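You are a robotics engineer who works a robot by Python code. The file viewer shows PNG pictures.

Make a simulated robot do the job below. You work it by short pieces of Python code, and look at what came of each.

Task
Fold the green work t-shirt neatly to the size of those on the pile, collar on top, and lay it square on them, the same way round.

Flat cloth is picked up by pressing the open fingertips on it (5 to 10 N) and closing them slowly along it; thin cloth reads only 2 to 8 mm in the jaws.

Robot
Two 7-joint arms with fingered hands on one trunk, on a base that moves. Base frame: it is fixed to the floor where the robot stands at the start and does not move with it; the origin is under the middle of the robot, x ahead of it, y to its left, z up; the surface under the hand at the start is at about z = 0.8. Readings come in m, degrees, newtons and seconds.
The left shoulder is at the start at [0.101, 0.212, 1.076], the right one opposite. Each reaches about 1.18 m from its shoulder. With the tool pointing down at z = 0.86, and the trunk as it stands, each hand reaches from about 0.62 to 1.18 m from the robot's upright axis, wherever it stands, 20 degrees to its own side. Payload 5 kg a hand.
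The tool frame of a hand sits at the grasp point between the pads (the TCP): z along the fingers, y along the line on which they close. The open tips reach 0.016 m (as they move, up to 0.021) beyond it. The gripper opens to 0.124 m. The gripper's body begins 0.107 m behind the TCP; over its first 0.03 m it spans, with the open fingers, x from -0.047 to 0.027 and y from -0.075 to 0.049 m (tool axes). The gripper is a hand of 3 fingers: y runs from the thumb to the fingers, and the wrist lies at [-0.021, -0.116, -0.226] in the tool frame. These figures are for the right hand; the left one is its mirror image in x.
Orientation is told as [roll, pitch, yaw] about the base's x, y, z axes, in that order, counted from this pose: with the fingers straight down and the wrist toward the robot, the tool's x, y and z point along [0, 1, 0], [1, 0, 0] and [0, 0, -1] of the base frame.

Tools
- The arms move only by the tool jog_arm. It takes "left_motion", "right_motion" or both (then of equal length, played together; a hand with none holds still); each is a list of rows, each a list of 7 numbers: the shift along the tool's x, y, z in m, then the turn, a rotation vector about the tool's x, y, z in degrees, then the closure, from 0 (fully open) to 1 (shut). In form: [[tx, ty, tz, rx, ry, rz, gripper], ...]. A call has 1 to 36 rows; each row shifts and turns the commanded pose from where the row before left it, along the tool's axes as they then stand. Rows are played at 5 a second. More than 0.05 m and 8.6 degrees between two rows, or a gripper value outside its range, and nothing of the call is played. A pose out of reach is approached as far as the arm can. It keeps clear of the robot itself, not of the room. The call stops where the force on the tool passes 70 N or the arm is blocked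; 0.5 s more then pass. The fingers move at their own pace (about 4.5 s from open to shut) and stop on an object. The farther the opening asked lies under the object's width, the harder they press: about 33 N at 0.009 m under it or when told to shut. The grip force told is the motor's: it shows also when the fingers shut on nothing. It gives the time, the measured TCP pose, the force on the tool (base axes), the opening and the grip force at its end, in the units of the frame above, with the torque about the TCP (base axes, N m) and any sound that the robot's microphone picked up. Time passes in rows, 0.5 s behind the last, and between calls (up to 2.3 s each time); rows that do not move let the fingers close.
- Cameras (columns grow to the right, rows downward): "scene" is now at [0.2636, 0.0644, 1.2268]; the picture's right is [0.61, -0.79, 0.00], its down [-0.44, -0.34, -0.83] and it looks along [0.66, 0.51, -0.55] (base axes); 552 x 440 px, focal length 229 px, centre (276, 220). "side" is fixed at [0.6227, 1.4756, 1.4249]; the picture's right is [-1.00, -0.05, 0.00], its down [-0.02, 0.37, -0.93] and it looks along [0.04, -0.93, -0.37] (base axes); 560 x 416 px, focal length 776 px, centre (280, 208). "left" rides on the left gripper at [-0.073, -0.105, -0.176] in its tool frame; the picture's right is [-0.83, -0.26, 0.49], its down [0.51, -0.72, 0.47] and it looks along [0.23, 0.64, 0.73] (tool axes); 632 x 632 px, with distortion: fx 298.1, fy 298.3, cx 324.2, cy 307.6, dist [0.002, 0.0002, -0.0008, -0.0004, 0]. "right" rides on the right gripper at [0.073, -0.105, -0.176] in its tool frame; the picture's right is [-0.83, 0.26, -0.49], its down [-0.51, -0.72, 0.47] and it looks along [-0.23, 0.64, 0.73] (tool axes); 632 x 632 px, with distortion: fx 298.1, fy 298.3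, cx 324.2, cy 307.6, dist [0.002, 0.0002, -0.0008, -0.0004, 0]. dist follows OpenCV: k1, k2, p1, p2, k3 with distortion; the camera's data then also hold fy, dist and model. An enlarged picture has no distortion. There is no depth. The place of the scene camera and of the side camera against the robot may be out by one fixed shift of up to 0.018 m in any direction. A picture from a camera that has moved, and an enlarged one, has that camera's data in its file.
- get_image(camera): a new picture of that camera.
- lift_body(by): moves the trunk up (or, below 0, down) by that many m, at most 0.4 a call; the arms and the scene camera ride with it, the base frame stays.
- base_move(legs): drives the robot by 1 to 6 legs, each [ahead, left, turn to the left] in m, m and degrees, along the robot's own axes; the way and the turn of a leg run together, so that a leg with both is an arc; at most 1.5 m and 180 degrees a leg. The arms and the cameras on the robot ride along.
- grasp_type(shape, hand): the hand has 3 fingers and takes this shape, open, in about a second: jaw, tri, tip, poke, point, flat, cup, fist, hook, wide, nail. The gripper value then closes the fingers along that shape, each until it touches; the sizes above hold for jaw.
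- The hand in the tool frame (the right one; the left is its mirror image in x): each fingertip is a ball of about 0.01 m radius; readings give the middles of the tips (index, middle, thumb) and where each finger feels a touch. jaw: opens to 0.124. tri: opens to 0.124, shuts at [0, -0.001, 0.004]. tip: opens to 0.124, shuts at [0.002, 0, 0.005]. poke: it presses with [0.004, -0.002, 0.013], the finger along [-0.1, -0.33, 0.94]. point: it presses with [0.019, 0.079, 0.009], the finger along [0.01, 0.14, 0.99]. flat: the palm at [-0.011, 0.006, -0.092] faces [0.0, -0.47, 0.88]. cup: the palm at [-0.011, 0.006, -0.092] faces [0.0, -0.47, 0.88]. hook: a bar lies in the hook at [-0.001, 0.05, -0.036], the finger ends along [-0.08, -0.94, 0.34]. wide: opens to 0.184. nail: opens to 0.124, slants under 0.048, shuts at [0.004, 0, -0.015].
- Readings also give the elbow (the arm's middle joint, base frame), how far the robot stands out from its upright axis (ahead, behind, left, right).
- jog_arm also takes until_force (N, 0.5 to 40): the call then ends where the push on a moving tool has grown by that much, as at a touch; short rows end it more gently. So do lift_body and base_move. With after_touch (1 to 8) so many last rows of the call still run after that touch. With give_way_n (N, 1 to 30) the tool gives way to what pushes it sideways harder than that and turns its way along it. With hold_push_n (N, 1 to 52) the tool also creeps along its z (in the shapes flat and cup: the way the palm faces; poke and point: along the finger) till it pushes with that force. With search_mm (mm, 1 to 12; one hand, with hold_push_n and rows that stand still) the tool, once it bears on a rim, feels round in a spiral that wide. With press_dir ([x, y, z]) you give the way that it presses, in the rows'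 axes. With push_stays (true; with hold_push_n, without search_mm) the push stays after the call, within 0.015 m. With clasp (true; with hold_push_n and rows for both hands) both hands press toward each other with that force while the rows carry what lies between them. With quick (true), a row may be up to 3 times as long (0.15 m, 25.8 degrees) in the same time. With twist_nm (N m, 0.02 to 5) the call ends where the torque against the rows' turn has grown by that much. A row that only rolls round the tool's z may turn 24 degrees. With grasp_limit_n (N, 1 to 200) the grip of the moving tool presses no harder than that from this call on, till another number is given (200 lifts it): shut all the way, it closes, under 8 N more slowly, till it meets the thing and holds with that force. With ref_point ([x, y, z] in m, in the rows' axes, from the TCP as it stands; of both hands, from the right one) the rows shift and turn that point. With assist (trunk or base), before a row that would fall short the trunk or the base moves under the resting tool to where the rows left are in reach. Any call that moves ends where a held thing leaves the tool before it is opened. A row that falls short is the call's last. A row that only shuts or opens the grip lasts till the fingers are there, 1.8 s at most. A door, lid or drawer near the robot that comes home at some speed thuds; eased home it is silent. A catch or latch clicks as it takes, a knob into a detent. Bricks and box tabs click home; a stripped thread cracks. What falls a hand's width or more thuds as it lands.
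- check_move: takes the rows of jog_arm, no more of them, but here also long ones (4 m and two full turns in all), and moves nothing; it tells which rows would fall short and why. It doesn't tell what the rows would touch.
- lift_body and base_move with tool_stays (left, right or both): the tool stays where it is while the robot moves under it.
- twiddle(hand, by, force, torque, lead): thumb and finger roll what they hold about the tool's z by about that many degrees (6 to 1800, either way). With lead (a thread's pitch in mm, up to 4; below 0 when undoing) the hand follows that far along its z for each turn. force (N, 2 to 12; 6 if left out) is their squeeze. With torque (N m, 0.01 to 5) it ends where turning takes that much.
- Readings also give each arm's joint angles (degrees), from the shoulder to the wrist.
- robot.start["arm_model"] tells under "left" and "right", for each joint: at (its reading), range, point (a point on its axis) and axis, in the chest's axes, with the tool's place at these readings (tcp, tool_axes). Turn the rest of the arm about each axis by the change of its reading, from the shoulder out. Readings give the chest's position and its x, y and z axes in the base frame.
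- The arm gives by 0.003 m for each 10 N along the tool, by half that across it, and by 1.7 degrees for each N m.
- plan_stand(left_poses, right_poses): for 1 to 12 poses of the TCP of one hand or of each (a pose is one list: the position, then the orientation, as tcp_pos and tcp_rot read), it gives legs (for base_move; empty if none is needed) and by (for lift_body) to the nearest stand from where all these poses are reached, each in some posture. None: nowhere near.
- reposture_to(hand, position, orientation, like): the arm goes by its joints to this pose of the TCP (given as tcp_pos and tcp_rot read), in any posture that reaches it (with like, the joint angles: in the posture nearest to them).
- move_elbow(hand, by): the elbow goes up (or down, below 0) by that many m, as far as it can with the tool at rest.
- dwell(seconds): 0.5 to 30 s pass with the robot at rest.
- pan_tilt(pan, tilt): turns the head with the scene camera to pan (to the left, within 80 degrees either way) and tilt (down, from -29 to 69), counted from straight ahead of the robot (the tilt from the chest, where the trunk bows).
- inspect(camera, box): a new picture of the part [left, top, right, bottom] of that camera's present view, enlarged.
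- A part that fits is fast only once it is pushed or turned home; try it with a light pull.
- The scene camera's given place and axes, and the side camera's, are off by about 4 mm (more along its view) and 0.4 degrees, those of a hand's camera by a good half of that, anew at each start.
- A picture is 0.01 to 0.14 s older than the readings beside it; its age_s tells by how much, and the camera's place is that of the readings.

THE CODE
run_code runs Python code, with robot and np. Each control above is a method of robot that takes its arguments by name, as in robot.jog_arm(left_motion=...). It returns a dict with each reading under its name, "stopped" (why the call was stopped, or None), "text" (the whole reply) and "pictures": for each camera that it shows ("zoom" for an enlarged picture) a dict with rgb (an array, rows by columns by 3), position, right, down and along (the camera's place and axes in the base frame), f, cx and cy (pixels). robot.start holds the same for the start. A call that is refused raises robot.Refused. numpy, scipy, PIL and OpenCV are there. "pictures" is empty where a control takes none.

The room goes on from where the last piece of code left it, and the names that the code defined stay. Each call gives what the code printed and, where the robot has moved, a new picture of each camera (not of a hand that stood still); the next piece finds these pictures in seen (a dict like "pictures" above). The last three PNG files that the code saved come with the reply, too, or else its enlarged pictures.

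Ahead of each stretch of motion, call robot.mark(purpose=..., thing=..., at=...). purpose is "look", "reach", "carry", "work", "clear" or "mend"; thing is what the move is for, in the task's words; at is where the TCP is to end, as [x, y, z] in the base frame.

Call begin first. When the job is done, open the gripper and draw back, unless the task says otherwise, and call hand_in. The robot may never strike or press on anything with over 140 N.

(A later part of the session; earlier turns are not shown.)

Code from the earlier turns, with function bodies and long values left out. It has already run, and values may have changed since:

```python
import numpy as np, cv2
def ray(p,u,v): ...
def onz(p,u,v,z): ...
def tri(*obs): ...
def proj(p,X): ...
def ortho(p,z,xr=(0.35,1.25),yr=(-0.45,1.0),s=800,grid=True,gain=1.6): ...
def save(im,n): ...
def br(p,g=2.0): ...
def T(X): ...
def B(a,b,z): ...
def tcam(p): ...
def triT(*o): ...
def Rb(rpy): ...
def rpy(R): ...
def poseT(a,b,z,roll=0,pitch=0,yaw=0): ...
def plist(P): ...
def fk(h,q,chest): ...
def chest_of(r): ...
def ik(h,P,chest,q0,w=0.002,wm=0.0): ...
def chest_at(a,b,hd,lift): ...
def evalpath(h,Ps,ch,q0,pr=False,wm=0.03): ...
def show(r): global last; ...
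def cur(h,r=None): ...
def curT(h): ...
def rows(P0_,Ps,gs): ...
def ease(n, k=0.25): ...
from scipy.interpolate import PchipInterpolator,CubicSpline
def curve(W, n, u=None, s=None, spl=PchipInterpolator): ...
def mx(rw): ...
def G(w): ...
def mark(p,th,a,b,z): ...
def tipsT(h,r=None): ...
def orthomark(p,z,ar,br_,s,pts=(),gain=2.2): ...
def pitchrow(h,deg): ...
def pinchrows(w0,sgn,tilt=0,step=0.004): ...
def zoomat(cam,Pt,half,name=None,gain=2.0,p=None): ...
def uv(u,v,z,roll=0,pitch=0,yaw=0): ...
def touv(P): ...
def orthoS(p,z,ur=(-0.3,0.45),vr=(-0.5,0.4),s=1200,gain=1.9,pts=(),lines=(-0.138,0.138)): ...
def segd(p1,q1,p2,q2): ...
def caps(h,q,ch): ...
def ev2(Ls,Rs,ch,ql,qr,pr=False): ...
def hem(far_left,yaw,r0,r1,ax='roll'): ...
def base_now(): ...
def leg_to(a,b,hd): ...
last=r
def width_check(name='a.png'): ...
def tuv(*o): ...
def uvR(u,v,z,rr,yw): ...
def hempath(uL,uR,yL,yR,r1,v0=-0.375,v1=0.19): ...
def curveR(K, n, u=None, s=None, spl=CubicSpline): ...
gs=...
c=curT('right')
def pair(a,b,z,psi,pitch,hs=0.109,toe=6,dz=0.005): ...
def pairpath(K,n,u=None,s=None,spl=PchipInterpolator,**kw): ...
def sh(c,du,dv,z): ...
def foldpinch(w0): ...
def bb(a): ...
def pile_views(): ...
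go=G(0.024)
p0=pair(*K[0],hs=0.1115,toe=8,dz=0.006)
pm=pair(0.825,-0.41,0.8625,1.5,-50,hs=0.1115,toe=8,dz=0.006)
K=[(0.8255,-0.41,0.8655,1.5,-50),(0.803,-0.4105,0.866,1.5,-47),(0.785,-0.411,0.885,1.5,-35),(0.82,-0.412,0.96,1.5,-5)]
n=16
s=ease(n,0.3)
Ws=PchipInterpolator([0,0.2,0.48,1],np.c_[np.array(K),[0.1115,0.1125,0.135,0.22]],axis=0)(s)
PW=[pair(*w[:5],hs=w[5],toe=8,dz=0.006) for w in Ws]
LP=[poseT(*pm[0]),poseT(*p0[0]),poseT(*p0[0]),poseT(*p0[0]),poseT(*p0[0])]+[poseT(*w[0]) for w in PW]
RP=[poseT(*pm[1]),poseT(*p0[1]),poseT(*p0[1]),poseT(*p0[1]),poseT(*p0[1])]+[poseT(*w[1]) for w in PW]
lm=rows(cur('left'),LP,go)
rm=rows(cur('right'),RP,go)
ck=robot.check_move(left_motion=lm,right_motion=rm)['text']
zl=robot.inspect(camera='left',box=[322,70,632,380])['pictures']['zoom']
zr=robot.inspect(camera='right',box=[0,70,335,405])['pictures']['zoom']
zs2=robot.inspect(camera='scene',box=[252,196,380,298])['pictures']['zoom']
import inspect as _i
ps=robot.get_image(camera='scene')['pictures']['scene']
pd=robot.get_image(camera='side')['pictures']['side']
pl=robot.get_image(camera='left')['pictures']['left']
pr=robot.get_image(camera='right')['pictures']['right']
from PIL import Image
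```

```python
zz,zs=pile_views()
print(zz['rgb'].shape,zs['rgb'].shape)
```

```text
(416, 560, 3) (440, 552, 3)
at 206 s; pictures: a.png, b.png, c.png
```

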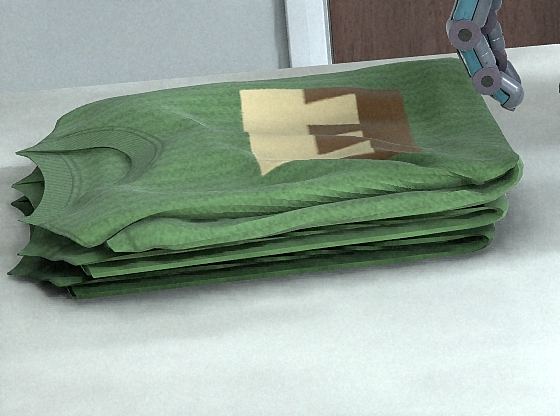

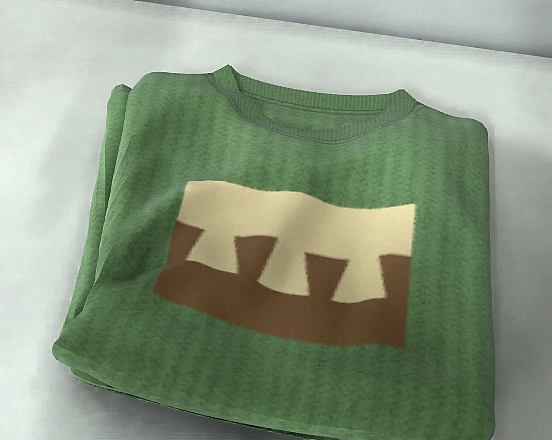

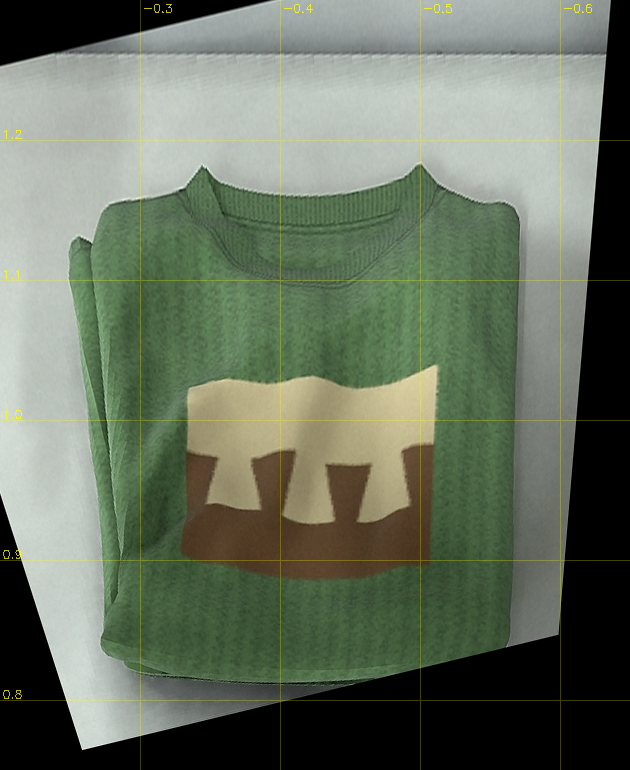

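```python
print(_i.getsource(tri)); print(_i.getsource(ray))
for nm,a_,b_ in [('near-left',(523,168),(53,350)),('hem far-left',(108,243),(119,85)),('collar L',(20,219),(230,65)),('collar R',(17,153),(404,89)),('print TL',(262,176),(186,182)),('print TR',(240,90),(415,204)),('print BL',(417,152),(154,296)),('print BR',(398,90),(405,348))]:
    try:
        print(nm,triT((zz,*a_),(zs,*b_)))
    except Exception as e:
        print('err',e);break
```

```text
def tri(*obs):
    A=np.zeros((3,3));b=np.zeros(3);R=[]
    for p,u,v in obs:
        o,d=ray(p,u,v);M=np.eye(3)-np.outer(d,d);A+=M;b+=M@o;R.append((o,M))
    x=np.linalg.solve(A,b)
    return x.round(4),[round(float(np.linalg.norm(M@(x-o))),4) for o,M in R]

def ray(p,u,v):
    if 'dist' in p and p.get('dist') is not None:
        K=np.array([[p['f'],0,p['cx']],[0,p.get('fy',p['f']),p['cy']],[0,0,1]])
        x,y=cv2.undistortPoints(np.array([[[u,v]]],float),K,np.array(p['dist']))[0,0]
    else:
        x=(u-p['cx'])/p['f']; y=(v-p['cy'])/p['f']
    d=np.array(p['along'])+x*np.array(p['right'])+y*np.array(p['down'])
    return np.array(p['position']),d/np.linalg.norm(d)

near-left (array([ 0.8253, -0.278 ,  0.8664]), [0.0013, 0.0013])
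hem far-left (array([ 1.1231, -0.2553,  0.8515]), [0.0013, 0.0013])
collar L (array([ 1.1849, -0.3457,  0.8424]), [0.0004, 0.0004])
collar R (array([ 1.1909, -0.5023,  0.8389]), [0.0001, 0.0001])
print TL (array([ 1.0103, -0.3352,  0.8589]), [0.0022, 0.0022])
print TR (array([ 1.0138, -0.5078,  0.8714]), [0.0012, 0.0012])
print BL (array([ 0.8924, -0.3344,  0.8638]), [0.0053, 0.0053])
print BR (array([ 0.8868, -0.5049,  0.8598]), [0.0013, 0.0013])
at 206 s; pictures: none, as the robot has not moved
```

```python
zl=robot.inspect(camera='left',box=[310,150,530,370])['pictures']['zoom'];save(br(zl,2.4),'a.png')
zr=robot.inspect(camera='right',box=[140,160,360,380])['pictures']['zoom'];save(br(zr,2.4),'b.png')
zs3=zoomat('scene',(0.97,-0.415,0.85),70,'c.png',2.2)
print(T(zl['position']),T(zr['position']),T(zs3['position']))
```

```text
[ 0.68504867 -0.25229324  1.1239    ] [ 0.69642921 -0.57916096  1.1319    ] [ 0.43844741 -0.40171043  1.4213    ]
at 206 s; pictures: a.png, b.png, c.png
```

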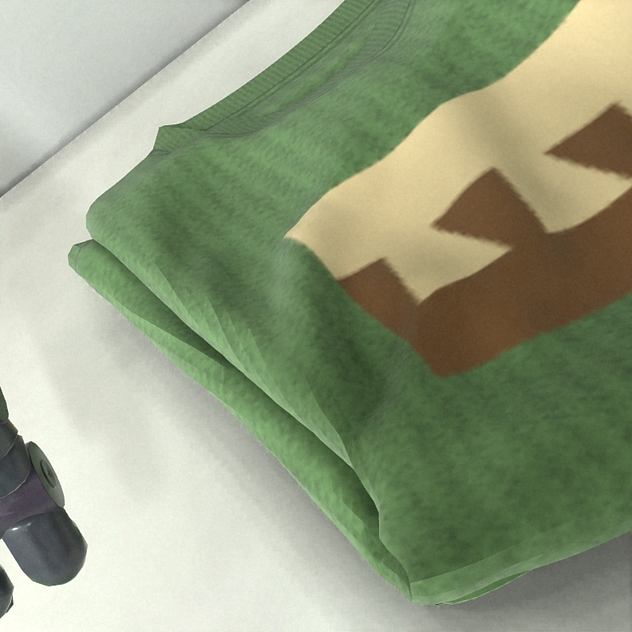

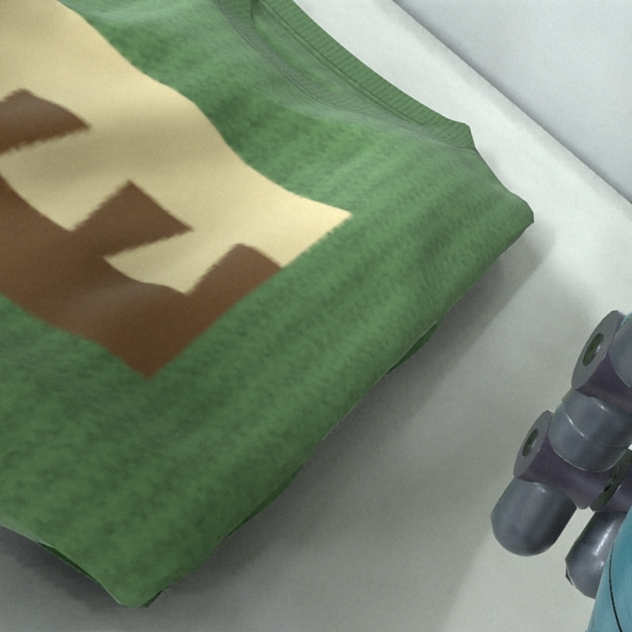

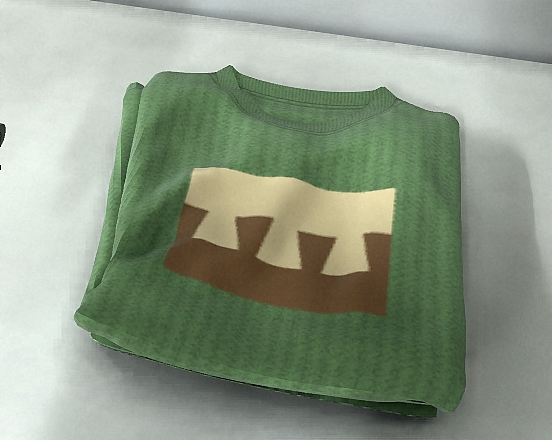

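```python
print('near-right',triT((zr,150,603),(zs3,455,410)))
print('shoulder R',triT((zr,533,218),(zs3,457,118)))
print('shoulder L',triT((zl,92,208),(zs3,155,74)))
print('hem L',triT((zl,75,246),(zs3,131,83)))
print(curT('left'),curT('right'))
print({k:v for k,v in last.items() if 'open' in k or 'grip' in k})
print(tipsT('left').round(3),tipsT('right').round(3))
```

```text
near-right (array([ 0.8201, -0.5536,  0.8534]), [0.0002, 0.0002])
shoulder R (array([ 1.1358, -0.5662,  0.857 ]), [0.0002, 0.0002])
shoulder L (array([ 1.1313, -0.2777,  0.8524]), [0.0059, 0.0059])
hem L (array([ 1.1159, -0.2567,  0.849 ]), [0.006, 0.006])
[ 0.81308078 -0.19106883  0.9595      0.6        -5.3        -6.5       ] [ 0.82642754 -0.63229254  0.9664     -0.7        -4.9         9.7       ]
{'left_gripper_width': 0.025, 'right_gripper_width': 0.0238}
[[ 0.835 -0.203  0.957]
 [ 0.837 -0.178  0.956]
 [ 0.791 -0.188  0.954]] [[ 0.846 -0.62   0.963]
 [ 0.85  -0.645  0.963]
 [ 0.805 -0.636  0.961]]
at 206 s; pictures: none, as the robot has not moved
```

```python
n=14
L0=curT('left');R0=curT('right')
PL=curve([L0,np.r_[0.80,-0.16,1.04,L0[3:]]],n);PR=curve([R0,np.r_[0.81,-0.665,1.045,R0[3:]]],n)
gs=list(np.linspace(0.72,0,n))
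lm=rows(cur('left'),PL,gs);rm=rows(cur('right'),PR,gs)
c=robot.check_move(left_motion=lm,right_motion=rm);print(c['text'][:400])
if c['text'].lower().startswith('every'):
    mark('clear','green work t-shirt',0.80,-0.16,1.04)
    r=robot.jog_arm(left_motion=lm,right_motion=rm);show(r)
```

```text
Traceback (most recent call last):
  File "code93", line 4, in <module>
    PL=curve([L0,np.r_[0.80,-0.16,1.04,L0[3:]]],n);PR=curve([R0,np.r_[0.81,-0.665,1.045,R0[3:]]],n)
  File "code11", line 24, in curve
    return [poseT(*w) for w in f(ease(n) if s is None else s)]
            ~~~~~^^^^
  File "code6", line 8, in poseT
    def poseT(a,b,z,roll=0,pitch=0,yaw=0): return B(a,b,z),Rb([roll,pitch,yaw+np.degrees(TH)])
                                                           ~~^^^^^^^^^^^^^^^^^^^^^^^^^^^^^^^^^
  File "code6", line 6, in Rb
    def Rb(rpy): return Ro.from_euler('xyz',rpy,degrees=True).as_matrix()@R0
                        ~~~~~~~~~~~~~~~~~~~~~~~~~~~~~~~~~~~~~~~~~~~~~~~~~^~~
ValueError: matmul: Input operand 1 has a mismatch in its core dimension 0, with gufunc signature (n?,k),(k,m?)->(n?,m?) (size 6 is different from 3)
at 206 s; pictures: none, as the robot has not moved
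```

```python
R0=np.array([[0,1,0],[1,0,0],[0,0,-1.]]).T
n=14
Lc=curT('left');Rc=curT('right');print(Lc,Rc)
PL=curve([Lc,np.r_[0.80,-0.16,1.04,Lc[3:]]],n);PR=curve([Rc,np.r_[0.81,-0.665,1.045,Rc[3:]]],n)
gs=list(np.linspace(0.72,0,n))
lm=rows(cur('left'),PL,gs);rm=rows(cur('right'),PR,gs)
print(np.abs(np.array(lm)).max(0).round(3),np.abs(np.array(rm)).max(0).round(3))
c=robot.check_move(left_motion=lm,right_motion=rm);print(c['text'][:400])
if c['text'].lower().startswith('every') and np.abs(np.array(lm+rm)[:,3:6]).max()<0.5:
    mark('clear','green work t-shirt',0.80,-0.16,1.04)
    r=robot.jog_arm(left_motion=lm,right_motion=rm);show(r)
```

```text
[ 0.81308078 -0.19106883  0.9595      0.6        -5.3        -6.5       ] [ 0.82642754 -0.63229254  0.9664     -0.7        -4.9         9.7       ]
[0.003 0.001 0.008 0.    0.    0.    0.72 ] [0.003 0.001 0.008 0.    0.    0.    0.72 ]
every row is in reach
left fingertips at the last pose, as now bent (base frame): [[0.83, 0.116, 1.036], [0.825, 0.139, 1.037], [0.785, 0.114, 1.033]]
right fingertips at the last pose, as now bent (base frame): [[1.001, -0.335, 1.041], [1.013, -0.357, 1.041], [0.967, -0.364, 1.038]]
stopped None t 208.9
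left T [ 0.7996 -0.1604  1.0393] rot [ 0.6 -5.3 -6.5] F [ 0.1 -0.3 -0.2] w 0.0944 g 0.1 
   q [82.2, 72.7, -57.4, 137.9, 50.1, -73.5, 56.6] elb [0.42 0.24 1.2 ] 
   tips [[-0.0082, 0.0571, 0.0053], [0.0154, 0.056, 0.0056], [0.0013, -0.0571, 0.0035]]
right T [ 0.8098 -0.6651  1.0436] rot [-0.8 -4.9  9.7] F [-0.4 -0.5  0.1] w 0.092 g 0.0 
   q [130.0, 75.0, -109.0, 138.4, 51.7, -63.4, 65.6] elb [ 0.46 -1.09  1.3 ] 
   tips [[0.0084, 0.0567, 0.005], [-0.0161, 0.0564, 0.0056], [-0.0004, -0.0555, 0.0043]]
at 209 s; pictures: scene, right, left, side
```

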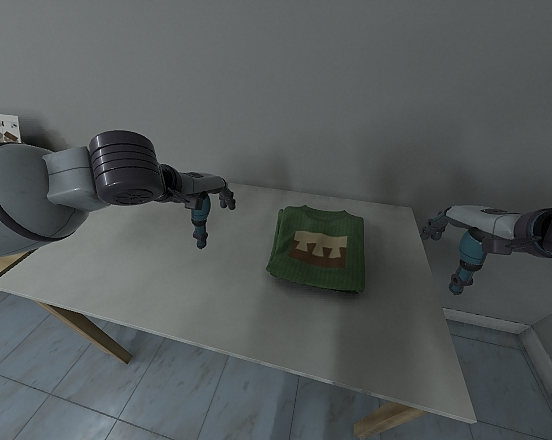

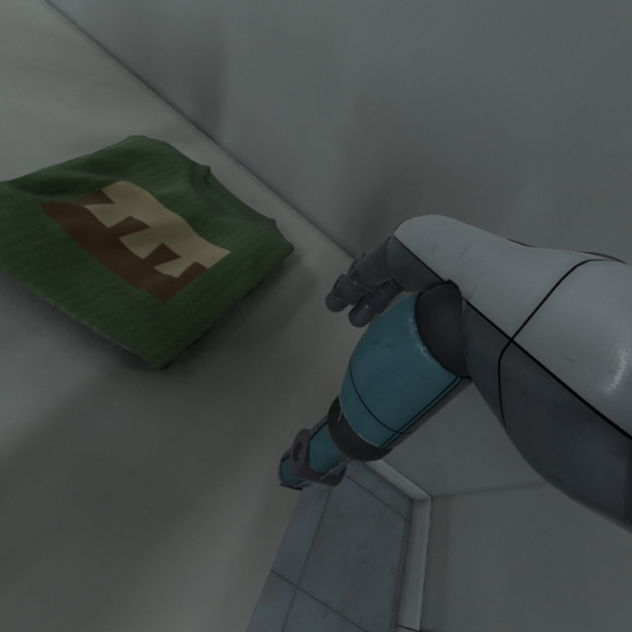

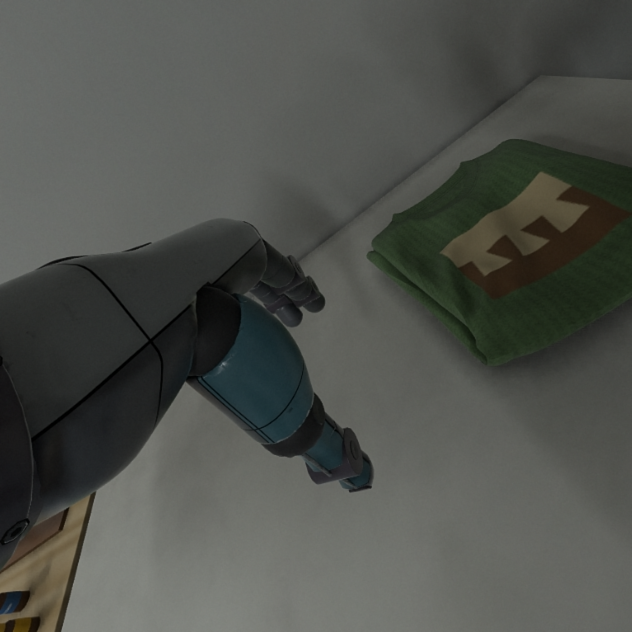

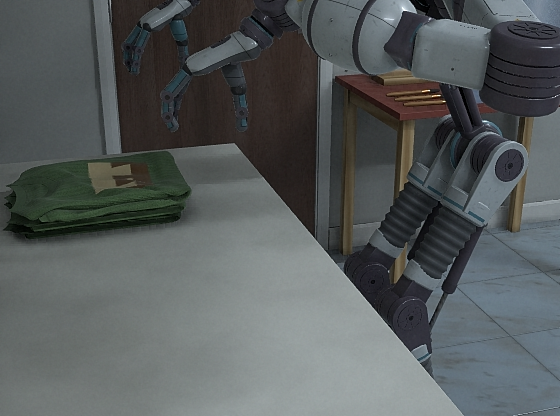

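Request:
hand_in()

```text
Handed in.
```

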